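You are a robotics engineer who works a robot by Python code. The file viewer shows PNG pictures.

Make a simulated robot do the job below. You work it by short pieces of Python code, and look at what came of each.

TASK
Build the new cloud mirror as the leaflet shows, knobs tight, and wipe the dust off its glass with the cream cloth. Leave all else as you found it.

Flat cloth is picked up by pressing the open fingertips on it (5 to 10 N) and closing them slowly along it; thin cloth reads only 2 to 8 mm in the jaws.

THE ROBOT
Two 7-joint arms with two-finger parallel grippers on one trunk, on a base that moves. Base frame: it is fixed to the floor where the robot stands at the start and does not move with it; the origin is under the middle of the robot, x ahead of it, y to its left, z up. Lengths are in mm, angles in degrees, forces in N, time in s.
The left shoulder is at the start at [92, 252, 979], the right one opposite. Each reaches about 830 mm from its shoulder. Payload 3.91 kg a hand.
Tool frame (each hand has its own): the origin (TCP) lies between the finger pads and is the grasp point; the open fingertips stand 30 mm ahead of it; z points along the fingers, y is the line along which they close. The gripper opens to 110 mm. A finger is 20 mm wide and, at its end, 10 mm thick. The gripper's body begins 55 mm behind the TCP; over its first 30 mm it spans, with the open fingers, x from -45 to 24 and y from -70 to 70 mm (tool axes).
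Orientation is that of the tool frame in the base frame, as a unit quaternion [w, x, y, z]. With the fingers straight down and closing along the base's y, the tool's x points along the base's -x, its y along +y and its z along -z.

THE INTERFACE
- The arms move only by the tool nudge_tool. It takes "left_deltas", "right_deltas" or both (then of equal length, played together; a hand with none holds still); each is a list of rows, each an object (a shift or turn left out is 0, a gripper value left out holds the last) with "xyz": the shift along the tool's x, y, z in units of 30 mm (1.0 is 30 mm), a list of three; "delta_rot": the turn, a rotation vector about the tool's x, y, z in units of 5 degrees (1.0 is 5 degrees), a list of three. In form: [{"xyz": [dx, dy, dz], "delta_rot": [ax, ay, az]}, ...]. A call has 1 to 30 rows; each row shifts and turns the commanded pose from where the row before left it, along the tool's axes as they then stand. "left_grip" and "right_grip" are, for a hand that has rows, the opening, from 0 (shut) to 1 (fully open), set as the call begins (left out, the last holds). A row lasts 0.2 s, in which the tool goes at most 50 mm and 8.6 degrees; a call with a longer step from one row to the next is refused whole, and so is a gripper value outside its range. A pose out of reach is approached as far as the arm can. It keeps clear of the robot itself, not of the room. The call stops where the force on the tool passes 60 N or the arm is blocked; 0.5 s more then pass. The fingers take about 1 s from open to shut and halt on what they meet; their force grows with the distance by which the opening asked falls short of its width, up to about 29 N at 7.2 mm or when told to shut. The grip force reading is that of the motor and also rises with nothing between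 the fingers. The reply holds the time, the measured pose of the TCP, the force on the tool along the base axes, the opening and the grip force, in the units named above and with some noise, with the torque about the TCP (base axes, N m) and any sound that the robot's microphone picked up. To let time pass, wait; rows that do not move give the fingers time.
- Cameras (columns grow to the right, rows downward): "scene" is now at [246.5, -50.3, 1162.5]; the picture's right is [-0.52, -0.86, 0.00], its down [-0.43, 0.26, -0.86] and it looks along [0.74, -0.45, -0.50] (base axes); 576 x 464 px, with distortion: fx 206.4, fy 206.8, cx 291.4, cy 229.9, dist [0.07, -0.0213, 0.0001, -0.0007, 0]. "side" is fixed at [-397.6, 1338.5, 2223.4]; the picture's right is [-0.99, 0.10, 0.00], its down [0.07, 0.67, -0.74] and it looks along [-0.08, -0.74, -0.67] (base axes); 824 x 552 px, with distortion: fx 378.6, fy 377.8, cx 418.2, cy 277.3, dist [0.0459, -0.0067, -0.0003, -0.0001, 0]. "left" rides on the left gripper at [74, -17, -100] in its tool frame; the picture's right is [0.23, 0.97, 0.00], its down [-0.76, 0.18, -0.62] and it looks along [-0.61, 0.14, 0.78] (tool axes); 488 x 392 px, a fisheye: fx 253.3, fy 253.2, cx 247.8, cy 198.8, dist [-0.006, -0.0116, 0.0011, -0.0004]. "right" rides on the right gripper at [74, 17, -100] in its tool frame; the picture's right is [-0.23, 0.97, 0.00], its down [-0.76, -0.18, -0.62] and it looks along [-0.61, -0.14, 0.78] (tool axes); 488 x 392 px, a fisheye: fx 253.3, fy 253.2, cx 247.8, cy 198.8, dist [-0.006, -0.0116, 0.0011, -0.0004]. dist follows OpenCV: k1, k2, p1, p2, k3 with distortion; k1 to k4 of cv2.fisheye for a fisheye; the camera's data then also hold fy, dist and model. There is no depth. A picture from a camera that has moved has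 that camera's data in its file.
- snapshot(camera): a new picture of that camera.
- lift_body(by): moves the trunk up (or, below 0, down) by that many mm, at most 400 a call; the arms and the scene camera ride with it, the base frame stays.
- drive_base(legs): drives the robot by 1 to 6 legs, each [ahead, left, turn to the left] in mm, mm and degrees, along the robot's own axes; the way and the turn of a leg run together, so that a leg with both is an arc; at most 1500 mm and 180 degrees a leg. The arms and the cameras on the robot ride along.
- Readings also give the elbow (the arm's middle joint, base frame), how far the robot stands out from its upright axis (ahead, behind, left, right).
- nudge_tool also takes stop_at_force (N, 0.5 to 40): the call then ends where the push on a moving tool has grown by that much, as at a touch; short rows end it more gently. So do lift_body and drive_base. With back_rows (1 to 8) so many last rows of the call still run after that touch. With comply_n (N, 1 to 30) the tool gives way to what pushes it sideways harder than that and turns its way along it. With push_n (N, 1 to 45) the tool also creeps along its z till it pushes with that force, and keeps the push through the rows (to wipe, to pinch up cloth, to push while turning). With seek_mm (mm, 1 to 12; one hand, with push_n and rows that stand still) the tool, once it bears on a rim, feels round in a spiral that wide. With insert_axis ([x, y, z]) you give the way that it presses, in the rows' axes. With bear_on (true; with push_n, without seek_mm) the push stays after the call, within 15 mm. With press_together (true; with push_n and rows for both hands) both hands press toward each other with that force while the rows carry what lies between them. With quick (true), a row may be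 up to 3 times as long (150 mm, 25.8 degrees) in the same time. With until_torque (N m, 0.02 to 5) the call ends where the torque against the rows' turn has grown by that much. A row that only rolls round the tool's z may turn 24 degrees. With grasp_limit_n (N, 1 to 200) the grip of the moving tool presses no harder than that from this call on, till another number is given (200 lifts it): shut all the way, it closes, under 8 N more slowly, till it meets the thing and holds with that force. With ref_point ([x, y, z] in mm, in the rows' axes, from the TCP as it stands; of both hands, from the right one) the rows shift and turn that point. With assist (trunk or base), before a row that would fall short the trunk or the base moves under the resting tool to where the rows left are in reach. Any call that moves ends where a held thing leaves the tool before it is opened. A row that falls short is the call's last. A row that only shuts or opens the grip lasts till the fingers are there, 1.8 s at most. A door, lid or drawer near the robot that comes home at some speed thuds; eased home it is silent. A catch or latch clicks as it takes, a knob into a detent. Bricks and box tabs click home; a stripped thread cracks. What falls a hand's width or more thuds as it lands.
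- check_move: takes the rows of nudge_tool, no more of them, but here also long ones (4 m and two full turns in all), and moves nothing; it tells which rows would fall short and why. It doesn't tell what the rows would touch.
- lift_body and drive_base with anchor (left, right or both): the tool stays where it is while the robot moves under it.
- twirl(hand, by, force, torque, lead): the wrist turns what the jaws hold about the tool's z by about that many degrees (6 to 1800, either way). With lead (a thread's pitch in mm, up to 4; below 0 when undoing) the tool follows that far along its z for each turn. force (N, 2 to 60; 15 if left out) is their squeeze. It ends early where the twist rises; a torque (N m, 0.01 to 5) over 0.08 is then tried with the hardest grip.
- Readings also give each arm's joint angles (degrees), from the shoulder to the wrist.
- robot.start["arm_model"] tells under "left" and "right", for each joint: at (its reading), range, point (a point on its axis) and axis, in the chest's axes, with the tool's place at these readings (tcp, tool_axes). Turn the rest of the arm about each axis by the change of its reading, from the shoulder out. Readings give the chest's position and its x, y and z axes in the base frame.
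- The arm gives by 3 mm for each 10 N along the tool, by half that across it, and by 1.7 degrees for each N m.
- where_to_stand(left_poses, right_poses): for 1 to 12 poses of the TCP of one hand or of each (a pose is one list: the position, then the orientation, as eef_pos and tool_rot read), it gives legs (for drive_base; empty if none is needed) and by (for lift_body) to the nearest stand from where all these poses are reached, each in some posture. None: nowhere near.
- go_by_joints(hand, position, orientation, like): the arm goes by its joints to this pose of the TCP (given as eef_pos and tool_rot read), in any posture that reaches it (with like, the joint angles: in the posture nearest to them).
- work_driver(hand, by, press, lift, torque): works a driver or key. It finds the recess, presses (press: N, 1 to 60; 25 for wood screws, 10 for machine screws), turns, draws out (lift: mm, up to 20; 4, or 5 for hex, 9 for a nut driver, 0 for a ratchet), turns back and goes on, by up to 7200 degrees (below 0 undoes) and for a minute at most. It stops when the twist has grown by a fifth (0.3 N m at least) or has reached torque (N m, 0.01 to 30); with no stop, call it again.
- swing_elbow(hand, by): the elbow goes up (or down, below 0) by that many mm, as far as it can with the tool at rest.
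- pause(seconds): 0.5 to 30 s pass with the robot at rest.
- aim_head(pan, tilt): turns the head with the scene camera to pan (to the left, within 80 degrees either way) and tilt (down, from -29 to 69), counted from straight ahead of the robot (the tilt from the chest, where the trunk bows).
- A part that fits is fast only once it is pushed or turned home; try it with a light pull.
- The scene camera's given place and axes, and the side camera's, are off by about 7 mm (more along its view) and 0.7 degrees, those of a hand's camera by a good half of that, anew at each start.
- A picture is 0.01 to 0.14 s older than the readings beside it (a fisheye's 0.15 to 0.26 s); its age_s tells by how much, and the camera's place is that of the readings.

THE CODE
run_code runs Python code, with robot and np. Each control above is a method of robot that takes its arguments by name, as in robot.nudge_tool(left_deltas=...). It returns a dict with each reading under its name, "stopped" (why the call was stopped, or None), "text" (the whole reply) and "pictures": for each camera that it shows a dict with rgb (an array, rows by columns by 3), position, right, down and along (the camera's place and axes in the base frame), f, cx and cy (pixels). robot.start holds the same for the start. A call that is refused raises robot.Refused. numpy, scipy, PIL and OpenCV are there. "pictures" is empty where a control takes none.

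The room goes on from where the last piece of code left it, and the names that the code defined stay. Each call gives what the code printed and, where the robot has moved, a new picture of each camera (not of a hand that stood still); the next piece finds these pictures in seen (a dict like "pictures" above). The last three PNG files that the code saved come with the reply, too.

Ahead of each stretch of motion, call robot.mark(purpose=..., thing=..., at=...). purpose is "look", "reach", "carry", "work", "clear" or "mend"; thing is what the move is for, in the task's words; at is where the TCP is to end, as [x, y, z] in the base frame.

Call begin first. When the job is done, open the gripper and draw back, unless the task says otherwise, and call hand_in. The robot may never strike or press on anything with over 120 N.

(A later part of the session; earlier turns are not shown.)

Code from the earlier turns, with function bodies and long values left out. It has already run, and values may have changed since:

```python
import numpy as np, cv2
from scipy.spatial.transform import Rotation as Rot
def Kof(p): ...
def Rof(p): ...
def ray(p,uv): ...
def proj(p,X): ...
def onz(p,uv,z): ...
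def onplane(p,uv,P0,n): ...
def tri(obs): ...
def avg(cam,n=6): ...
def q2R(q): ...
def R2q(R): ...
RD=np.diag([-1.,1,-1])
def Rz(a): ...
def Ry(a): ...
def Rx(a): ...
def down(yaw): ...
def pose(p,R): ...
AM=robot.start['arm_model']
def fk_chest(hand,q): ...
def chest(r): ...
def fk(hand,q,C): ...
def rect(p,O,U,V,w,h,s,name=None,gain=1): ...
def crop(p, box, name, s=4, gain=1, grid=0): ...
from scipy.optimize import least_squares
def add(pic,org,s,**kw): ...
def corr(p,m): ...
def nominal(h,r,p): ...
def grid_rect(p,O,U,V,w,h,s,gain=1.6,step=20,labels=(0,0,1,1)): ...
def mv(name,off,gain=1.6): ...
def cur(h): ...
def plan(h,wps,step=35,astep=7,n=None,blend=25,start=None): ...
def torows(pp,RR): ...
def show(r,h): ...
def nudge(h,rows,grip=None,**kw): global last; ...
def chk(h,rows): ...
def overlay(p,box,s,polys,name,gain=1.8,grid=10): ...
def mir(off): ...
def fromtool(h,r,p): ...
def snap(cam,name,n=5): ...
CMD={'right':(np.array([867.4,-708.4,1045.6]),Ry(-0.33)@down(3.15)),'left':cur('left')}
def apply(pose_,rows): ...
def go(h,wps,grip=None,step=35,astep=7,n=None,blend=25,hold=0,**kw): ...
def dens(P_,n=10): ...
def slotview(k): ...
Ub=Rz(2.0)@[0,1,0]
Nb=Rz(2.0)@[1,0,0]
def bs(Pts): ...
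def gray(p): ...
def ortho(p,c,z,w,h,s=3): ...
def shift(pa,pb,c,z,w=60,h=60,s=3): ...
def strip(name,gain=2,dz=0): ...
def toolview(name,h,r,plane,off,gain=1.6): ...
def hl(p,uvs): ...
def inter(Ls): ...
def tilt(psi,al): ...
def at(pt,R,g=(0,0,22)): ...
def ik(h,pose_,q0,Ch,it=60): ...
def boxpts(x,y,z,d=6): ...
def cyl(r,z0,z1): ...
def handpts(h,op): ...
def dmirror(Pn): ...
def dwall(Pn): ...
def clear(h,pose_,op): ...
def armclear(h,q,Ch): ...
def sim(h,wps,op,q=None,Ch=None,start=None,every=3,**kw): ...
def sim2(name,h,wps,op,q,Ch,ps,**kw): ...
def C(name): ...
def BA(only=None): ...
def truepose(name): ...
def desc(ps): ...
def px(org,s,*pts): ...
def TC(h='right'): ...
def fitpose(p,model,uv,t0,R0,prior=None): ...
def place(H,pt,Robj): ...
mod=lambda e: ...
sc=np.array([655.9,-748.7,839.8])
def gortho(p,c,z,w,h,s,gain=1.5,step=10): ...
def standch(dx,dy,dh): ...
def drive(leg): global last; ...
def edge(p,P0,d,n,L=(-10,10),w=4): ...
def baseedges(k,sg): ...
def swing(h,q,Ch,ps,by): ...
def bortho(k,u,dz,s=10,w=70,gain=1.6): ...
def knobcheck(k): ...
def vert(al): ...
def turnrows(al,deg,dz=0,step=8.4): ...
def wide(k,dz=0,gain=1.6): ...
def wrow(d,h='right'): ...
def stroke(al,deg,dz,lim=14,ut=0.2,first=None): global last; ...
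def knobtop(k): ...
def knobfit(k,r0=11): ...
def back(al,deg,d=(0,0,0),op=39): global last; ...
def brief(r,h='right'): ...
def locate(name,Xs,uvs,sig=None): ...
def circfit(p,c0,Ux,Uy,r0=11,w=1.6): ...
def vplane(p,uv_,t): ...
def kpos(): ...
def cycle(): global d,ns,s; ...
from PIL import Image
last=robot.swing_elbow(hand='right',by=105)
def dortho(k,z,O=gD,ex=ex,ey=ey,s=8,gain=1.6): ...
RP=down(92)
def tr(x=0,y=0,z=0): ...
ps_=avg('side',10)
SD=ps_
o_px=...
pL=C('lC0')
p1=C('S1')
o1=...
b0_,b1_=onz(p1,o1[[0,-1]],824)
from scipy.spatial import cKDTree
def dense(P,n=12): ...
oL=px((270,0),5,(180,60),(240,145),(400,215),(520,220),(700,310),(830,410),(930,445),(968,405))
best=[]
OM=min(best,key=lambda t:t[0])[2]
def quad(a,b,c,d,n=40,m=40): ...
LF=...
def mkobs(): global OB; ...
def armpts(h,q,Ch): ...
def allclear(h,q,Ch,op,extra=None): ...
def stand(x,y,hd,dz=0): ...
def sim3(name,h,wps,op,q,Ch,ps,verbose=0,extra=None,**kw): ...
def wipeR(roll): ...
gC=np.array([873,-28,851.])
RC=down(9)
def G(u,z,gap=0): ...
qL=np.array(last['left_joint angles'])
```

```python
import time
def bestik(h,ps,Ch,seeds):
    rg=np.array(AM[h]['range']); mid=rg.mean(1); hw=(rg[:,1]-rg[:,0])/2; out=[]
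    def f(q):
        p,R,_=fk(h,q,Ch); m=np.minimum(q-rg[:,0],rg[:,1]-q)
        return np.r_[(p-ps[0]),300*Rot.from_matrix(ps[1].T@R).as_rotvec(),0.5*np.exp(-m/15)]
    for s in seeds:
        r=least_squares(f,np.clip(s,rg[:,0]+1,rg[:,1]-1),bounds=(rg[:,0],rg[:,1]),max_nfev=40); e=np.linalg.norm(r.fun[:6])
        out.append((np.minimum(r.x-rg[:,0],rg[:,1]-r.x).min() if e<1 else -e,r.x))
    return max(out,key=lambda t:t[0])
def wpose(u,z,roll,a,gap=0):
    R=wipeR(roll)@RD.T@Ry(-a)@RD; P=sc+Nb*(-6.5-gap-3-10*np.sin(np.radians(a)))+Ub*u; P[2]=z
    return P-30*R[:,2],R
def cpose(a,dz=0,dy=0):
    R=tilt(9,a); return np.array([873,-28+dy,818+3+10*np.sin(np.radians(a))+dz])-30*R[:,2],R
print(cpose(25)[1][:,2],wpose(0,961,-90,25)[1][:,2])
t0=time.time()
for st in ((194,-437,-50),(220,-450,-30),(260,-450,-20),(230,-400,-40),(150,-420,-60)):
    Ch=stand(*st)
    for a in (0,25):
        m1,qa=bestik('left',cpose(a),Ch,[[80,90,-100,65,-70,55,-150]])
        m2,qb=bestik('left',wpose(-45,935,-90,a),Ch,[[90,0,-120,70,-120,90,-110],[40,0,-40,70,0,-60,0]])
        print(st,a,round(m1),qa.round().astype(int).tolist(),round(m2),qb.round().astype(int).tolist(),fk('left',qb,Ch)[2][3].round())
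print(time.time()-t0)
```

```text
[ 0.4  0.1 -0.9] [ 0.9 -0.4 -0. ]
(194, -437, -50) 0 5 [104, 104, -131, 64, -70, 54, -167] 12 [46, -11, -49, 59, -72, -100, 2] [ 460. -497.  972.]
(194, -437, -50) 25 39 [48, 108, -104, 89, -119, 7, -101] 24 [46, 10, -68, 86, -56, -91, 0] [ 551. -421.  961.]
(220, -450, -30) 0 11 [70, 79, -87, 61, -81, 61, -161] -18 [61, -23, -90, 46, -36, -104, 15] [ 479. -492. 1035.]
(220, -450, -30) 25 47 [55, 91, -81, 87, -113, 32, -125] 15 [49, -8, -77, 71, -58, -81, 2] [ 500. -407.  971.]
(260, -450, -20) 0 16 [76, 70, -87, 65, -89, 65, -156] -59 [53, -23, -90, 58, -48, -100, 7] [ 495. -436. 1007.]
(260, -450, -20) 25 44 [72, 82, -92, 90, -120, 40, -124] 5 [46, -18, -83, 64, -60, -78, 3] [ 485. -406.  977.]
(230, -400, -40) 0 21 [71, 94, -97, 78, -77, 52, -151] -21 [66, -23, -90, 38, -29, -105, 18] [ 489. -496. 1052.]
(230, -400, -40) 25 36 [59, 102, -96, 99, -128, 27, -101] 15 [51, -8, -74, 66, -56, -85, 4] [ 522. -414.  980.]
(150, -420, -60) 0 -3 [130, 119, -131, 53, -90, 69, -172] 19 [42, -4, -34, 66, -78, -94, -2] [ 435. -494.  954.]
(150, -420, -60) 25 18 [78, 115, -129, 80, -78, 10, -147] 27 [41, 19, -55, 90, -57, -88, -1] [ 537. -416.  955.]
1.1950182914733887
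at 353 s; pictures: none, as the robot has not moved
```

```python
for st in ((200,-150,45),(200,-100,30),(250,-50,20),(280,-20,0),(220,-60,15),(250,-150,45),(250,-200,60),(200,-50,30)):
    Ch=stand(*st)
    for a in (0,20):
        m1,qa=bestik('right',cpose(a),Ch,[[80,40,-100,65,70,-55,0],[60,0,-40,65,70,-55,0]])
        s='%s sh%s a%d cloth %d %s elb%s'%(st,fk('right',qa,Ch)[2][1][:2].round(),a,round(m1),qa.round().astype(int).tolist(),fk('right',qa,Ch)[2][3].round())
        print(s,{k:v for k,v in allclear('right',qa,Ch,90).items() if min(v)<80})
        for roll in (0,90):
            m2,qb=bestik('right',wpose(-30,935,roll,a),Ch,[[0,60,0,70,0,0,0],[100,90,-125,70,60,-60,-40],[-20,60,20,70,100,-60,40]])
            print('     wipe',roll,round(m2),qb.round().astype(int).tolist(),fk('right',qb,Ch)[2][3].round())
```

```text
(200, -150, 45) sh[ 398. -310.] a0 cloth 40 [79, 42, -80, 60, 77, -75, 54] elb[ 713. -277. 1126.] {'old': (121, 8), 'leaf': (0, 1), 'desk': (3, 174), 'wall': (53, 57)}
     wipe 0 31 [-24, 8, 103, 68, 127, -65, 86] [ 305. -507.  981.]
     wipe 90 24 [-42, 8, 77, 68, -16, 54, -23] [ 263. -550. 1046.]
(200, -150, 45) sh[ 398. -310.] a20 cloth 47 [76, 49, -83, 82, 54, -68, 77] elb[ 714. -321. 1126.] {'old': (63, 7), 'leaf': (1, 47), 'desk': (4, 165)}
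     wipe 0 28 [-38, 6, 93, 80, 116, -55, 105] [ 259. -535. 1030.]
     wipe 90 23 [-43, 26, 72, 35, -15, 88, -25] [ 354. -598. 1071.]
(200, -100, 30) sh[ 350. -305.] a0 cloth 37 [83, 21, -82, 39, 77, -75, 40] elb[ 657. -232. 1125.] {'old': (121, -8), 'leaf': (0, 13), 'desk': (3, 173), 'wall': (53, 57)}
     wipe 0 41 [-25, 22, 80, 65, -43, 57, -99] [ 271. -528.  998.]
     wipe 90 32 [-34, 25, 70, 65, -24, 52, -19] [ 252. -551. 1029.]
(200, -100, 30) sh[ 350. -305.] a20 cloth 50 [82, 33, -89, 70, 57, -65, 67] elb[ 665. -302. 1124.] {'old': (63, -15), 'leaf': (1, 56), 'desk': (4, 165)}
     wipe 0 30 [-36, 23, 79, 77, 118, -50, 106] [ 239. -552. 1038.]
     wipe 90 23 [-33, 47, 52, 25, -9, 88, -26] [ 357. -600. 1076.]
(250, -50, 20) sh[ 362. -278.] a0 cloth 38 [82, 19, -85, 52, 75, -77, 45] elb[ 675. -251. 1120.] {'old': (121, 0), 'leaf': (0, 8), 'desk': (3, 172), 'wall': (53, 57)}
     wipe 0 41 [-13, 31, 83, 56, 123, -68, 84] [ 318. -504.  991.]
     wipe 90 34 [-32, 37, 59, 56, -16, 57, -23] [ 276. -543. 1048.]
(250, -50, 20) sh[ 362. -278.] a20 cloth 47 [79, 29, -87, 77, 52, -68, 67] elb[ 671. -309. 1110.] {'old': (63, -15), 'leaf': (1, 54), 'desk': (4, 162)}
     wipe 0 36 [-30, 33, 75, 70, 117, -56, 102] [ 266. -531. 1038.]
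     wipe 90 -15 [163, 123, -139, 11, -15, 96, -26] [ 401. -574. 1083.]
(280, -20, 0) sh[ 307. -273.] a0 cloth -3 [84, -17, -85, 11, 76, -74, 20] elb[ 600. -146. 1134.] {'old': (118, -32), 'leaf': (1, 23), 'desk': (3, 175), 'wall': (56, 60)}
     wipe 0 47 [-1, 48, 38, 49, -34, 58, -106] [ 278. -533. 1026.]
     wipe 90 47 [-8, 55, 24, 49, -9, 55, -26] [ 266. -554. 1058.]
(280, -20, 0) sh[ 307. -273.] a20 cloth 29 [82, 6, -91, 62, 56, -64, 55] elb[ 617. -277. 1110.] {'old': (63, -41), 'leaf': (1, 57), 'desk': (4, 162)}
     wipe 0 57 [-2, 46, 50, 64, 106, -58, 105] [ 267. -530. 1024.]
     wipe 90 -26 [27, 62, -3, 11, -18, 90, -25] [ 372. -565. 1086.]
(220, -60, 15) sh[ 312. -297.] a0 cloth -8 [85, -5, -78, 11, 73, -74, 22] elb[ 599. -159. 1135.] {'old': (114, -30), 'leaf': (1, 24), 'desk': (5, 176), 'wall': (60, 65)}
     wipe 0 44 [-22, 39, 55, 60, -27, 52, -108] [ 250. -551. 1026.]
     wipe 90 37 [-29, 44, 47, 60, -8, 49, -27] [ 243. -570. 1054.]
(220, -60, 15) sh[ 312. -297.] a20 cloth 39 [83, 16, -89, 59, 58, -63, 57] elb[ 624. -279. 1117.] {'old': (63, -36), 'leaf': (1, 57), 'desk': (4, 164)}
     wipe 0 45 [-21, 37, 67, 72, 109, -52, 108] [ 242. -548. 1024.]
     wipe 90 -7 [-1, 61, 24, 11, -14, 92, -26] [ 377. -587. 1081.]
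(250, -150, 45) sh[ 448. -310.] a0 cloth 38 [74, 46, -76, 75, 72, -77, 64] elb[ 761. -305. 1117.] {'old': (121, 26), 'leaf': (0, -9), 'desk': (3, 172), 'wall': (53, 57)}
     wipe 0 27 [-25, 4, 107, 68, 127, -71, 86] [ 334. -496.  981.]
     wipe 90 25 [-41, 3, 83, 68, -22, 60, -19] [ 290. -530. 1039.]
(250, -150, 45) sh[ 448. -310.] a20 cloth 42 [73, 50, -82, 92, 49, -73, 85] elb[ 760. -333. 1118.] {'old': (63, 26), 'leaf': (1, 39), 'desk': (4, 164)}
     wipe 0 23 [-39, 0, 96, 81, 119, -59, 101] [ 283. -520. 1034.]
     wipe 90 22 [-44, 21, 78, 36, -21, 93, -23] [ 376. -590. 1067.]
(250, -200, 60) sh[ 482. -303.] a0 cloth 41 [68, 62, -73, 84, 75, -74, 73] elb[ 801. -313. 1135.] {'old': (121, 68), 'leaf': (0, -14), 'desk': (3, 175), 'wall': (53, 56)}
     wipe 0 17 [-25, -6, 122, 65, 127, -76, 85] [ 361. -490.  985.]
     wipe 90 12 [-48, -11, 81, 65, -9, 63, -27] [ 308. -536. 1070.]
(250, -200, 60) sh[ 482. -303.] a20 cloth 44 [67, 65, -79, 100, 50, -71, 94] elb[ 802. -329. 1139.] {'old': (63, 40), 'leaf': (1, 33), 'desk': (4, 165)}
     wipe 0 10 [-36, -13, 110, 78, 118, -65, 100] [ 312. -505. 1029.]
     wipe 90 16 [-50, 9, 75, 29, -9, 98, -28] [ 410. -591. 1081.]
(200, -50, 30) sh[ 350. -255.] a0 cloth 39 [82, 31, -82, 52, 77, -76, 42] elb[ 665. -240. 1124.] {'old': (121, -3), 'leaf': (0, 11), 'desk': (3, 173), 'wall': (53, 57)}
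     wipe 0 41 [-18, 33, 93, 45, 123, -71, 80] [ 332. -503. 1010.]
     wipe 90 31 [-35, 36, 65, 45, -14, 62, -24] [ 299. -534. 1056.]
(200, -50, 30) sh[ 350. -255.] a20 cloth 39 [63, 37, -58, 77, 42, -76, 56] elb[ 633. -298. 1062.] {'old': (63, -54), 'leaf': (1, 56), 'desk': (4, 153)}
     wipe 0 32 [-34, 31, 82, 61, 120, -57, 99] [ 279. -525. 1049.]
     wipe 90 -33 [150, 127, -138, 11, 0, 93, -27] [ 393. -553. 1088.]
at 353 s; pictures: none, as the robot has not moved
```

```python
Ch0=chest(last); psL=fk('left',qL,Ch0)[:2]
RES={}
for a in (0,12,20):
    print('== tilt',a)
    g=cpose(a)
    q,ps=sim3('in','left',[((820,-120,1220),tilt(4,a/2)),((850,10,1100),g[1]),(g[0]+[0,10,60],g[1]),g],92,qL,Ch0,psL)
    q1,ps1=sim3('out','left',[(g[0]+[0,20,50],g[1]),((845,10,1150),g[1]),((800,-170,1200),tilt(-10,30))],80,q,Ch0,ps)
    RES[a]=q1
for a in (12,):
  for st in ((120,-600,-20),(100,-650,0),(60,-560,-20),(100,-600,-35),(50,-600,0),(140,-700,-15)):
    Ch=stand(*st); ps=fk('left',RES[a],Ch)[:2]; print('--',st,ps[0].round())
    for roll in (-90,-60):
        sim3('wipe%d'%roll,'left',[wpose(0,1000,roll,a,60),wpose(0,961,roll,a),wpose(-45,935,roll,a)],80,RES[a],Ch,ps)
```

```text
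== tilt 0
in 24  {'old': [88, 51], 'leaf': [0, 23], 'desk': [3, 174], 'wall': [53, 56]} q [78, 46, -83, 77, -105, 75, -139] mg [49, 30, 64, 48, 59, 0, 33] elb [ 607.  103. 1128.]
out 17  {'old': [89, 57], 'leaf': [1, 30], 'desk': [14, 184], 'wall': [53, 56]} q [107, 50, -69, 124, -102, 95, -119] mg [63, 70, 64, 20, 60, 8, 32] elb [ 612.  121. 1259.]
== tilt 12
in 23  {'old': [60, 37], 'leaf': [0, 41], 'desk': [4, 172], 'wall': [71, 102]} q [76, 52, -84, 90, -117, 67, -129] mg [49, 30, 63, 41, 47, 0, 39] elb [ 582.  127. 1130.]
out 17  {'old': [62, 42], 'leaf': [1, 48], 'desk': [14, 182], 'wall': [71, 102]} q [107, 50, -68, 124, -102, 95, -119] mg [63, 73, 64, 20, 48, 16, 38] elb [ 613.  121. 1258.]
== tilt 20
in 23  {'old': [44, 22], 'leaf': [0, 57], 'desk': [4, 165], 'wall': [84, 131]} q [74, 55, -85, 96, -127, 62, -121] mg [49, 30, 62, 36, 37, 0, 42] elb [ 568.  139. 1131.]
out 17  {'old': [46, 26], 'leaf': [1, 64], 'desk': [14, 176], 'wall': [83, 131]} q [107, 50, -69, 124, -102, 95, -119] mg [63, 73, 62, 20, 38, 20, 41] elb [ 612.  121. 1259.]
-- (120, -600, -20) [ 609. -569. 1200.]
wipe-90 20  {'base': [9, 114], 'desk': [47, 99], 'new': [3, 121]} q [99, -16, -145, 82, -161, 101, -125] mg [60, 7, 2, 14, 3, 0, 47] elb [ 489. -582. 1183.]
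wipe-60 24  {'base': [19, 128], 'desk': [43, 117], 'new': [3, 121]} q [101, -14, -141, 84, -158, 98, -156] mg [58, 9, 5, 17, 6, 2, 16] elb [ 495. -576. 1195.]
-- (100, -650, 0) [ 549. -454. 1200.]
wipe-90 22 ERR5 {'base': [2, 97], 'desk': [41, 87], 'new': [0, 135]} q [98, -23, -147, 72, -164, 87, -125] mg [57, 0, 0, 13, 0, 10, 47] elb [ 424. -544. 1179.]
wipe-60 25 ERR2 {'base': [7, 116], 'desk': [40, 110], 'new': [0, 143]} q [99, -23, -143, 74, -164, 83, -160] mg [58, 0, 3, 16, 0, 9, 12] elb [ 424. -546. 1188.]
-- (60, -560, -20) [ 549. -529. 1200.]
wipe-90 20  {'base': [9, 114], 'desk': [47, 99], 'new': [3, 149]} q [95, -17, -144, 63, -164, 87, -131] mg [63, 6, 3, 18, 0, 8, 41] elb [ 420. -546. 1161.]
wipe-60 24  {'base': [19, 128], 'desk': [43, 117], 'new': [3, 147]} q [97, -15, -140, 65, -160, 85, -164] mg [60, 8, 7, 20, 3, 9, 8] elb [ 428. -540. 1172.]
-- (100, -600, -35) [ 580. -697. 1200.]
wipe-90 20 ERR3 {'base': [9, 112], 'desk': [47, 99], 'new': [3, 99]} q [101, 0, -146, 93, -160, 109, -119] mg [53, 17, 0, 13, 4, 0, 50] elb [ 528. -615. 1191.]
wipe-60 23  {'base': [19, 128], 'desk': [43, 117], 'new': [3, 107]} q [105, -1, -146, 95, -152, 104, -147] mg [54, 22, 0, 16, 11, 0, 25] elb [ 526. -620. 1214.]
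-- (50, -600, 0) [ 499. -404. 1200.]
wipe-90 22 ERR6 {'base': [0, 71], 'desk': [28, 66], 'new': [0, 124]} q [90, -23, -147, 50, -164, 73, -132] mg [60, 0, 0, 17, 0, 14, 40] elb [ 363. -494. 1138.]
wipe-60 25 ERR4 {'base': [2, 90], 'desk': [30, 91], 'new': [0, 131]} q [91, -23, -141, 51, -164, 70, -168] mg [60, 0, 6, 19, 0, 13, 4] elb [ 365. -497. 1147.]
-- (140, -700, -15) [ 624. -627. 1200.]
wipe-90 21 ERR6 {'base': [18, 123], 'desk': [50, 109], 'new': [6, 106]} q [102, -11, -147, 99, -164, 108, -117] mg [51, 7, 0, 8, 0, 0, 50] elb [ 522. -628. 1200.]
wipe-60 24  {'base': [19, 128], 'desk': [43, 117], 'new': [3, 106]} q [104, -10, -146, 102, -162, 104, -148] mg [53, 12, 0, 10, 1, 0, 24] elb [ 527. -620. 1214.]
at 353 s; pictures: none, as the robot has not moved
```

```python
qR=np.array(last['right_joint angles']); psR=cur('right')
wup=[(psR[0]+[-2,0,35],RP),((560,-752,1130),down(85)),((690,-720,1210),down(40))]
qU,psU=sim3('up','right',wup,20,qR,Ch0,psR,verbose=2)
for st in ((200,-150,45),(240,-80,25),(270,-30,20),(240,-120,35)):
    Ch=stand(*st); ps=fk('right',qU,Ch)[:2]; print('--',st,ps[0].round(),fk('right',qU,Ch)[2][1].round())
    for a in (12,):
        g=cpose(a)
        q,ps_1=sim3('in','right',[((840,-60,1200),g[1]),((850,10,1100),g[1]),(g[0]+[0,10,60],g[1]),g],92,qU,Ch,ps)
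        q1,ps1=sim3('out','right',[(g[0]+[0,20,50],g[1]),((845,10,1150),g[1]),((800,-170,1180),tilt(0,20)),((680,-520,1160),tilt(0,45))],80,q,Ch,ps_1)
        for roll in (-90,0,90):
            sim3('wipe%d'%roll,'right',[wpose(30,1020,roll,a,70),wpose(0,961,roll,a),wpose(-35,940,roll,a)],80,q1,Ch,ps1)
```

```text
0 [ 576. -752.  886.]  [101, 92, -125, 138, 60, -66, -39] [ 389. -954. 1216.] {'base': (1, 170), 'desk': (38, 210), 'new': (3, 25), 'wall': (256, 86)}
   2 [ 572. -752.  948.] ERR [107, 99, -117, 144, 70, -77, -43] [ 353. -953. 1219.] {'base': (58, 230), 'new': (3, 49), 'wall': (252, 89)}
   4 [ 568. -752. 1014.] ERR [113, 104, -106, 144, 83, -88, -43] [ 330. -951. 1217.] {'new': (0, 96)}
   6 [ 563. -752. 1081.] ERR [120, 104, -94, 144, 98, -99, -40] [ 332. -951. 1218.] {'new': (44, 162)}
   8 [ 571. -749. 1135.] ERR [124, 99, -85, 144, 109, -106, -32] [ 361. -954. 1229.] {'new': (63, 197), 'wall': (255, 87)}
   10 [ 608. -740. 1160.]  [125, 90, -84, 139, 111, -107, -16] [ 409. -953. 1248.] {'new': (61, 202), 'wall': (275, 86)}
   12 [ 647. -731. 1183.]  [125, 81, -84, 131, 111, -108, -2] [ 453. -945. 1266.] {'new': (79, 208)}
   14 [ 683. -722. 1205.]  [127, 74, -84, 123, 111, -109, 10] [ 488. -933. 1283.] {}
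   15 [ 690. -720. 1210.]  [127, 73, -84, 122, 111, -110, 13] [ 495. -930. 1286.] {}
up 16 ERR7 {'base': [1, 170], 'desk': [38, 210], 'new': [0, 25], 'wall': [233, 85]} q [127, 73, -84, 122, 111, -110, 13] mg [43, 43, 22, 0, 53, 5, 129] elb [ 495. -930. 1286.]
-- (200, -150, 45) [ 688. -162. 1210.] [ 398. -310. 1234.]
in 25  {'old': [69, 30], 'leaf': [0, 32], 'desk': [4, 172], 'wall': [71, 102]} q [90, 46, -103, 74, 74, -61, 71] mg [43, 69, 44, 23, 53, 6, 100] elb [ 725. -296. 1168.]
out 29 ERR7 {'old': [72, 33], 'leaf': [1, 36], 'desk': [12, 127], 'wall': [71, 102]} q [162, 147, -73, 142, 68, -115, 13] mg [8, 0, 44, 0, 77, 0, 90] elb [ 440. -558. 1014.]
wipe-90 22 ERR22 {} q [170, 147, -62, 125, 104, -74, 3] mg [0, 0, 74, 2, 54, 0, 150] elb [ 457. -538.  997.]
wipe0 34 ERR34 {'new': [0, 111]} q [170, 147, -45, 83, 74, -95, 105] mg [0, 0, 74, 2, 79, 0, 52] elb [ 449. -540.  997.]
wipe90 22 ERR22 {'base': [38, 103], 'desk': [75, 102], 'new': [0, 129]} q [170, 147, -35, 51, 80, -105, -172] mg [0, 0, 74, 0, 76, 0, 0] elb [ 443. -540.  997.]
-- (240, -80, 25) [ 695. -258. 1210.] [ 371. -298. 1234.]
in 22  {'old': [69, 16], 'leaf': [0, 36], 'desk': [4, 172], 'wall': [71, 102]} q [91, 27, -104, 69, 74, -62, 65] mg [43, 50, 43, 23, 53, 6, 105] elb [ 697. -287. 1159.]
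out 29  {'old': [72, 19], 'leaf': [1, 40], 'desk': [12, 181], 'wall': [71, 102]} q [135, 136, -86, 138, 75, -82, 22] mg [35, 11, 43, 3, 74, 20, 95] elb [ 305. -605. 1121.]
wipe-90 22 ERR19 {'new': [14, 92]} q [170, 147, -89, 92, 107, -54, 10] mg [0, 0, 57, 7, 57, 16, 150] elb [ 362. -530.  993.]
wipe0 34 ERR27 {'new': [0, 122]} q [170, 147, -82, 74, 94, -75, 104] mg [0, 0, 60, 7, 70, 10, 51] elb [ 359. -531.  995.]
wipe90 22 ERR5 {'base': [15, 116], 'desk': [52, 104], 'new': [3, 122]} q [-5, 77, -109, 43, -55, -110, 133] mg [24, 0, 0, 5, 83, 0, 2] elb [ 467. -603. 1138.]
-- (270, -30, 20) [ 707. -247. 1210.] [ 382. -258. 1234.]
in 21  {'old': [69, 21], 'leaf': [0, 35], 'desk': [4, 172], 'wall': [71, 102]} q [91, 30, -106, 78, 72, -62, 67] mg [43, 53, 41, 23, 53, 6, 103] elb [ 707. -290. 1162.]
out 29  {'old': [72, 24], 'leaf': [1, 38], 'desk': [12, 181], 'wall': [71, 102]} q [135, 136, -86, 132, 79, -80, 13] mg [35, 11, 42, 5, 73, 21, 97] elb [ 292. -561. 1124.]
wipe-90 22 ERR19 {'base': [29, 110], 'desk': [68, 106], 'new': [0, 119]} q [146, 147, -117, 66, 164, -43, -23] mg [0, 0, 30, 12, 0, 20, 147] elb [ 277. -513. 1045.]
wipe0 34 ERR23 {'base': [56, 138], 'new': [0, 151]} q [170, 146, -85, 57, 98, -77, 96] mg [0, 0, 59, 12, 66, 11, 56] elb [ 354. -493.  998.]
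wipe90 22 ERR5 {'base': [11, 115], 'desk': [48, 102], 'new': [0, 148]} q [-28, 66, -35, 20, 73, 94, -37] mg [19, 0, 0, 11, 51, 0, 112] elb [ 405. -565. 1103.]
-- (240, -120, 35) [ 719. -216. 1210.] [ 407. -312. 1234.]
in 24  {'old': [69, 34], 'leaf': [0, 30], 'desk': [4, 172], 'wall': [71, 102]} q [91, 37, -105, 76, 72, -62, 73] mg [43, 60, 42, 23, 53, 6, 98] elb [ 734. -301. 1165.]
out 29 ERR7 {'old': [72, 36], 'leaf': [1, 34], 'desk': [12, 181], 'wall': [71, 102]} q [150, 147, -79, 144, 74, -101, 18] mg [20, 0, 43, 0, 75, 13, 88] elb [ 372. -587. 1048.]
wipe-90 22 ERR21 {} q [170, 147, -73, 121, 105, -67, 7] mg [0, 0, 67, 0, 53, 0, 152] elb [ 431. -545.  996.]
wipe0 34 ERR32 {'new': [14, 106]} q [170, 147, -62, 85, 84, -88, 107] mg [0, 0, 67, 1, 75, 0, 50] elb [ 426. -547.  997.]
wipe90 22 ERR21 {'base': [49, 117], 'desk': [86, 110], 'new': [0, 120]} q [170, 147, -53, 53, 90, -101, -172] mg [0, 0, 67, 0, 68, 0, 0] elb [ 421. -547.  997.]
at 353 s; pictures: none, as the robot has not moved
```

```python
wout=[(psR[0]+[-1,0,28],RP),((560,-795,925),RP),((505,-860,945),down(80))]
qU,psU=sim3('out','right',wout,20,qR,Ch0,psR,verbose=1,step=25,blend=12)
print(chk('right',plan('right',wout,step=25,blend=12)))
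for a in (12,20):
  for st in ((-20,-520,-50),(0,-520,-35),(-40,-560,-40),(20,-480,-35),(0,-470,-45),(30,-500,-25)):
    Ch=stand(*st); ps=fk('left',RES[a],Ch)[:2]; print('--',a,st,ps[0].round(),'R wall',[allclear('right',qU,stand(*(np.array(st)*t+np.array([352,-368,0])*(1-t))),20)['wall'] for t in (.3,.6,1)])
    for roll in (-75,):
        sim3('wipe%d'%roll,'left',[wpose(0,1000,roll,a,60),wpose(0,961,roll,a),wpose(-35,940,roll,a)],80,RES[a],Ch,ps)
```

```text
0 [ 576. -752.  888.]  [101, 93, -125, 139, 60, -66, -39] [ 389. -954. 1216.] {'base': (0, 171), 'desk': (39, 211), 'new': (3, 25), 'wall': (256, 86)}
   1 [ 573. -760.  905.]  [103, 97, -123, 140, 63, -69, -43] [ 367. -954. 1218.] {'base': (17, 189), 'desk': (57, 229), 'new': (7, 32), 'wall': (248, 87)}
   2 [ 566. -779.  916.]  [103, 102, -121, 140, 65, -71, -50] [ 336. -952. 1219.] {'base': (28, 200), 'desk': (68, 240), 'new': (14, 43)}
   3 [ 557. -798.  925.]  [104, 107, -118, 140, 68, -72, -55] [ 307. -947. 1219.] {'base': (37, 208), 'desk': (77, 249), 'new': (23, 57)}
   4 [ 543. -815.  931.]  [104, 112, -117, 140, 69, -73, -58] [ 278. -939. 1220.] {'base': (45, 214), 'desk': (83, 255), 'new': (35, 76)}
   5 [ 529. -832.  936.]  [103, 117, -115, 139, 70, -74, -60] [ 251. -929. 1222.] {'base': (58, 221), 'desk': (88, 260), 'new': (48, 96)}
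   6 [ 514. -849.  942.]  [103, 122, -113, 138, 72, -74, -63] [ 227. -918. 1224.] {'base': (76, 231), 'new': (62, 116)}
   7 [ 505. -860.  945.]  [103, 125, -112, 138, 73, -75, -65] [ 214. -911. 1225.] {'base': (84, 238), 'new': (70, 129)}
out 8  {'base': [0, 171], 'desk': [39, 211], 'new': [3, 25], 'wall': [155, 86]} q [103, 125, -112, 138, 73, -75, -65] mg [66, 22, 22, 4, 91, 40, 107] elb [ 214. -911. 1225.]
every row is in reach
-- 12 (-20, -520, -50) [ 419. -738. 1200.] R wall [(110, 141), (107, 132), (134, 159)]
wipe-75 20  {'base': [20, 124], 'desk': [47, 112], 'new': [2, 135]} q [101, 20, -143, 82, -163, 94, -141] mg [62, 43, 3, 20, 0, 5, 25] elb [ 468. -562. 1196.]
-- 12 (0, -520, -35) [ 480. -617. 1200.] R wall [(107, 137), (80, 111), (73, 93)]
wipe-75 21  {'base': [20, 124], 'desk': [47, 112], 'new': [3, 150]} q [97, 0, -140, 67, -163, 86, -147] mg [63, 23, 7, 20, 1, 10, 24] elb [ 426. -533. 1173.]
-- 12 (-40, -560, -40) [ 430. -698. 1200.] R wall [(96, 126), (65, 96), (51, 74)]
wipe-75 21  {'base': [20, 124], 'desk': [47, 112], 'new': [3, 151]} q [102, 11, -146, 76, -163, 86, -140] mg [60, 34, 0, 20, 0, 11, 23] elb [ 425. -561. 1198.]
-- 12 (20, -480, -35) [ 500. -577. 1200.] R wall [(119, 148), (103, 135), (111, 132)]
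wipe-75 21  {'base': [20, 124], 'desk': [47, 112], 'new': [3, 150]} q [94, -5, -137, 58, -162, 84, -151] mg [62, 18, 10, 20, 2, 10, 21] elb [ 420. -517. 1157.]
-- 12 (0, -470, -45) [ 456. -649. 1200.] R wall [(123, 154), (126, 154), (159, 183)]
wipe-75 20  {'base': [20, 124], 'desk': [47, 112], 'new': [3, 143]} q [96, 7, -136, 67, -162, 89, -149] mg [63, 30, 10, 20, 1, 8, 23] elb [ 444. -528. 1168.]
-- 12 (30, -500, -25) [ 520. -512. 1200.] R wall [(113, 133), (81, 112), (56, 86)]
wipe-75 21  {'base': [20, 124], 'desk': [47, 112], 'new': [3, 158]} q [92, -16, -139, 50, -162, 79, -153] mg [62, 7, 8, 20, 2, 11, 19] elb [ 390. -512. 1148.]
-- 20 (-20, -520, -50) [ 419. -738. 1200.] R wall [(110, 141), (107, 132), (134, 159)]
wipe-75 20 ERR5 {'base': [28, 130], 'desk': [53, 122], 'new': [4, 135]} q [106, 21, -147, 89, -164, 89, -136] mg [56, 44, 0, 19, 0, 10, 23] elb [ 474. -556. 1219.]
-- 20 (0, -520, -35) [ 480. -617. 1200.] R wall [(107, 137), (80, 111), (73, 93)]
wipe-75 21 ERR1 {'base': [23, 123], 'desk': [50, 114], 'new': [3, 144]} q [103, 1, -147, 75, -164, 81, -140] mg [59, 24, 0, 20, 0, 14, 24] elb [ 434. -529. 1203.]
-- 20 (-40, -560, -40) [ 430. -698. 1200.] R wall [(96, 126), (65, 96), (51, 74)]
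wipe-75 21 ERR6 {'base': [28, 135], 'desk': [55, 128], 'new': [5, 152]} q [105, 13, -147, 83, -164, 81, -136] mg [53, 36, 0, 20, 0, 15, 22] elb [ 433. -550. 1218.]
-- 20 (20, -480, -35) [ 500. -577. 1200.] R wall [(119, 148), (103, 135), (111, 132)]
wipe-75 21  {'base': [23, 123], 'desk': [50, 114], 'new': [3, 143]} q [99, -3, -142, 67, -163, 80, -145] mg [63, 20, 5, 20, 0, 13, 24] elb [ 436. -507. 1184.]
-- 20 (0, -470, -45) [ 456. -649. 1200.] R wall [(123, 154), (126, 154), (159, 183)]
wipe-75 20  {'base': [23, 123], 'desk': [50, 114], 'new': [3, 138]} q [101, 9, -143, 75, -163, 84, -142] mg [61, 32, 3, 20, 0, 12, 23] elb [ 455. -521. 1196.]
-- 20 (30, -500, -25) [ 520. -512. 1200.] R wall [(113, 133), (81, 112), (56, 86)]
wipe-75 22  {'base': [23, 123], 'desk': [50, 114], 'new': [3, 149]} q [98, -13, -143, 61, -164, 75, -146] mg [62, 10, 4, 20, 0, 15, 24] elb [ 409. -501. 1176.]
at 353 s; pictures: scene, side
```

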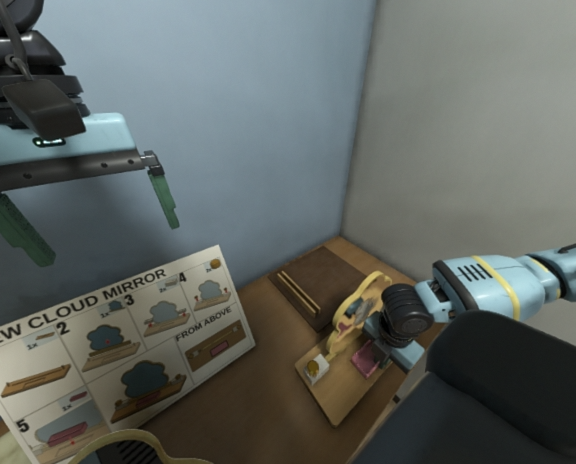

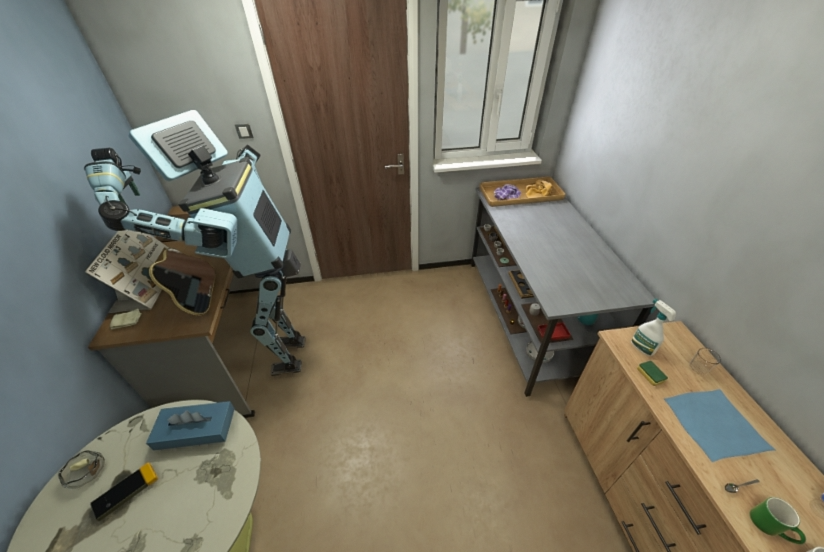

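```python
robot.mark(purpose='clear',thing='pink dish',at=[505,-860,945])
nudge('right',[{}],grip=22,grasp_limit_n=200)
CMD['right']=cur('right')
wout=[(CMD['right'][0]+[0,0,30],RP),((560,-795,927),RP),((505,-860,945),down(80))]
go('right',wout,step=25,blend=10,hold=1)
p=snap('right','rD7'); crop(p,(0,0,488,392),'b.png',2,1.3)
p=snap('scene','sD7',8); crop(p,(270,240,440,440),'a.png',5,1.3)
```

```text
right t 354.0 stop: None pos [576.4, -751.4, 873.1] yaw 91.9 z [-0.001, 0.004, -1.0] F [-0.3, -0.1, 0.5] T [0.0, 0.0, -0.01] open 21.8 gf 0.0
   q [99.3, 90.6, -126.4, 136.8, 58.1, -63.3, -37.9] elbow [398.3, -951.5, 1214.4]
   ! right joints allow a turn about the tool's z of: [210.0, -130.0]
right t 356.0 stop: None pos [503.5, -859.8, 944.7] yaw 79.9 z [0.004, 0.001, -1.0] F [-0.1, 0.4, 0.0] T [-0.03, 0.01, -0.04] open 21.8 gf 0.1
   q [98.4, 123.6, -109.8, 137.8, 73.6, -71.5, -63.5] elbow [217.1, -912.7, 1241.2]
   ! right joints allow a turn about the tool's z of: [250.0, -110.0]
at 356 s; pictures: scene, right, side, b.png, a.png
```

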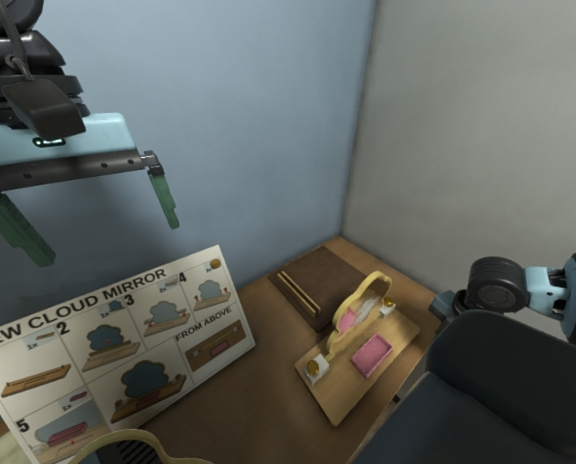

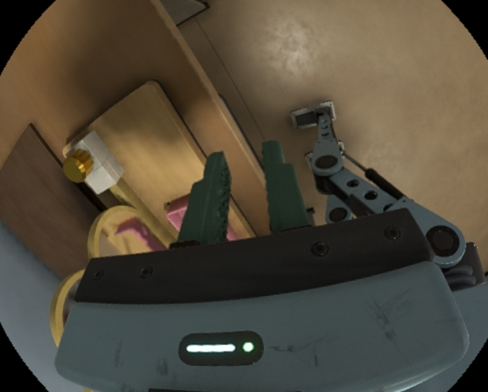

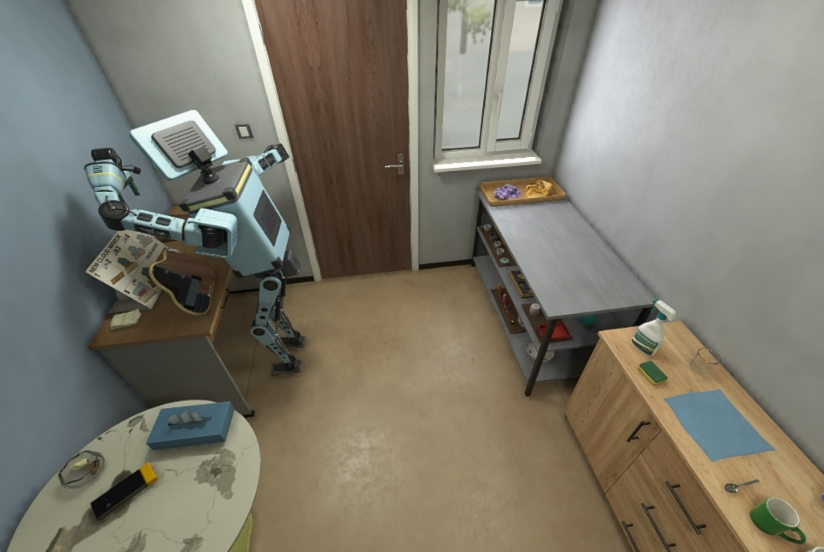

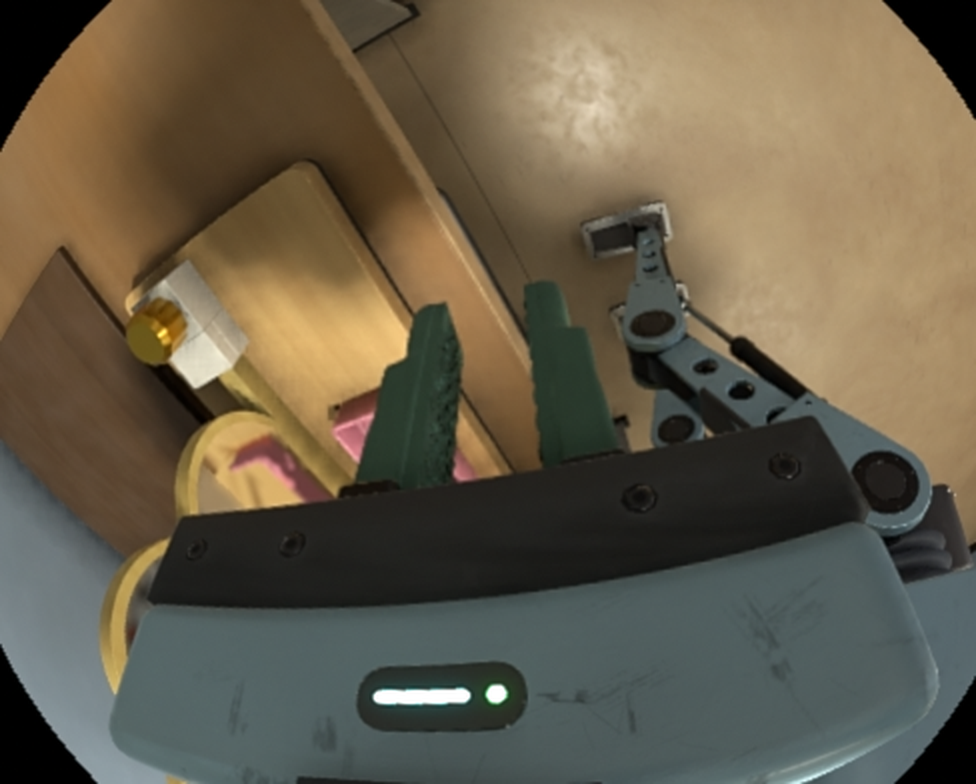

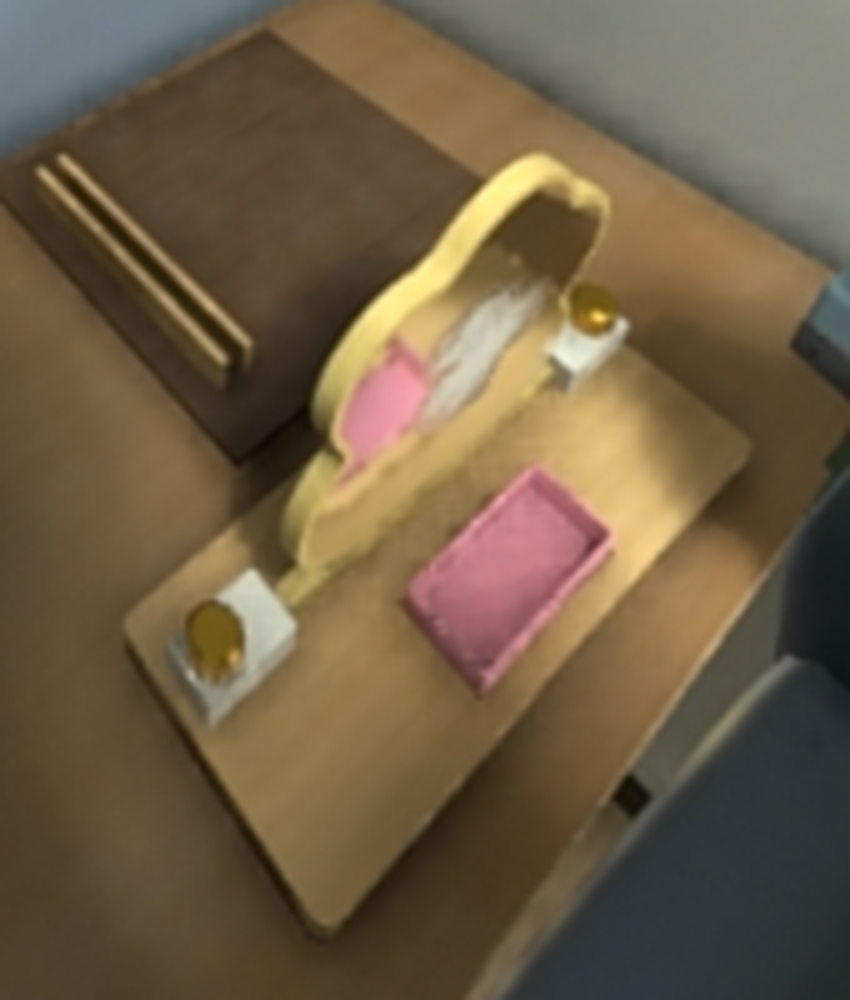

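```python
CMD['left']=cur('left'); Ch0=chest(last); qL=np.array(last['left_joint angles'])
g=cpose(12)
wl=[((815,-130,1235),tilt(4,8)),((845,10,1150),g[1]),((850,15,1050),g[1])]
q,ps=sim3('in','left',wl,100,qL,Ch0,CMD['left'],verbose=3)
robot.mark(purpose='reach',thing='cream cloth',at=[float(v) for v in g[0]])
go('left',wl,grip=100,hold=1)
print(allclear('left',np.array(last['left_joint angles']),chest(last),100))
p=snap('left','lC1',6); crop(p,(0,0,488,392),'b.png',2,1.3)
Image.fromarray(gortho(p,(870,-40),832,240,240,4,1.5,10)).save('a.png')
```

```text
0 [ 786. -365. 1289.]  [121, 7, -70, 78, -77, 115, -103] [ 694. -102. 1345.] {}
   3 [ 797. -278. 1269.]  [118, 21, -70, 91, -79, 114, -105] [ 686.  -21. 1323.] {}
   6 [ 808. -186. 1248.]  [115, 36, -69, 99, -82, 113, -112] [ 657.   56. 1299.] {}
   9 [ 822.  -98. 1215.]  [110, 49, -69, 103, -88, 110, -121] [ 616.  116. 1272.] {}
   12 [ 839.  -17. 1166.]  [104, 59, -70, 102, -94, 103, -131] [ 573.  155. 1247.] {'leaf': (87, 252)}
   15 [ 848.   13. 1087.]  [96, 64, -74, 102, -100, 92, -134] [ 552.  169. 1219.] {'leaf': (62, 195), 'wall': (87, 118)}
   17 [ 850.   15. 1050.]  [92, 64, -75, 102, -102, 87, -134] [ 549.  170. 1208.] {'old': (88, 148), 'leaf': (55, 168), 'wall': (85, 116)}
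in 18  {'old': [88, 148], 'leaf': [55, 168], 'wall': [85, 116]} q [92, 64, -75, 102, -102, 87, -134] mg [49, 30, 72, 41, 62, 0, 38] elb [ 549.  170. 1208.]
left t 360.2 stop: None pos [851.1, 17.4, 1051.1] yaw 9.0 z [0.205, 0.036, -0.978] F [0.6, 0.6, -0.5] T [-0.02, 0.0, 0.0] open 99.8 gf 0.0
   q [108.9, 64.1, -96.9, 101.2, -97.0, 79.3, -133.3] elbow [549.0, 169.6, 1248.5]
   ! left joints allow a turn about the tool's z of: [40.0, -300.0]
{'old': (89, 159), 'leaf': (56, 169), 'base': (582, 573), 'desk': (201, 354), 'new': (428, 392), 'wall': (84, 115)}
at 360 s; pictures: scene, left, side, b.png, a.png
```

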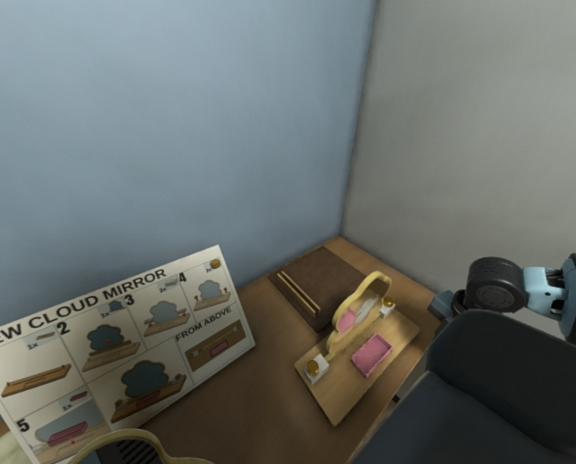

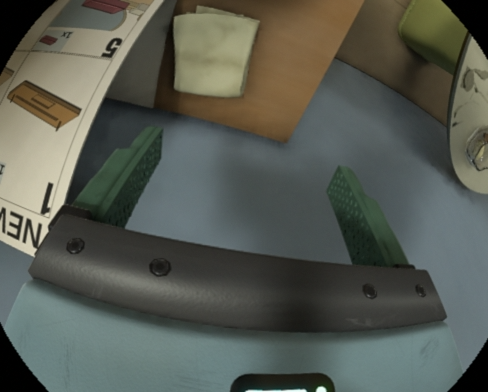

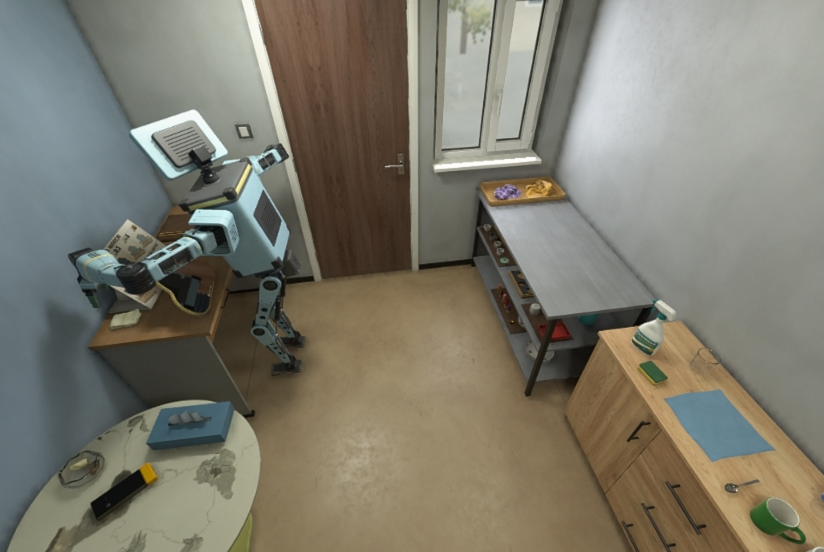

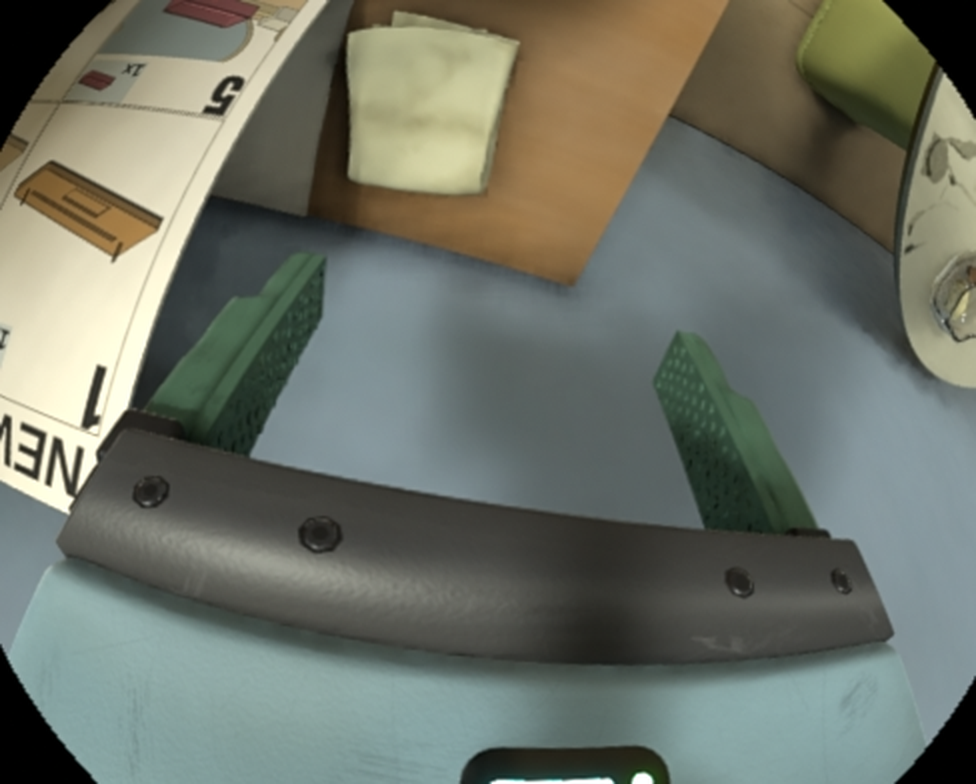

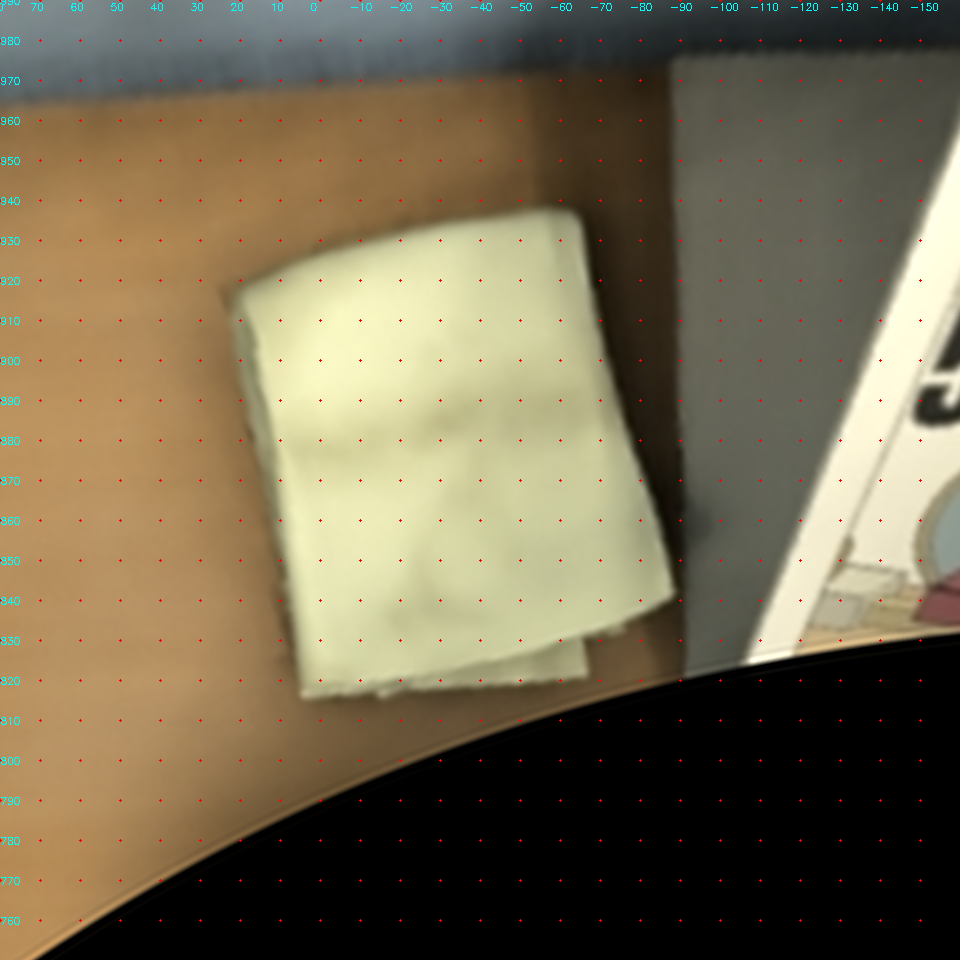

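```python
p=snap('left','lC1',12)
a1=crop(p,(150,0,280,110),None,8,1.1,10)
SD2=avg('side',16); a2=crop(SD2,(100,298,150,338),None,20,1.2,5)
Image.fromarray(a1).save('a.png'); Image.fromarray(a2).save('b.png')
crop(p,(40,0,180,230),'c.png',5,1.2,10)
print(p['position'],pL['position'])
```

```text
[ 770.1  -12.7 1127.5] [ 717.7 -393.3 1383.9]
at 360 s; pictures: a.png, b.png, c.png
```

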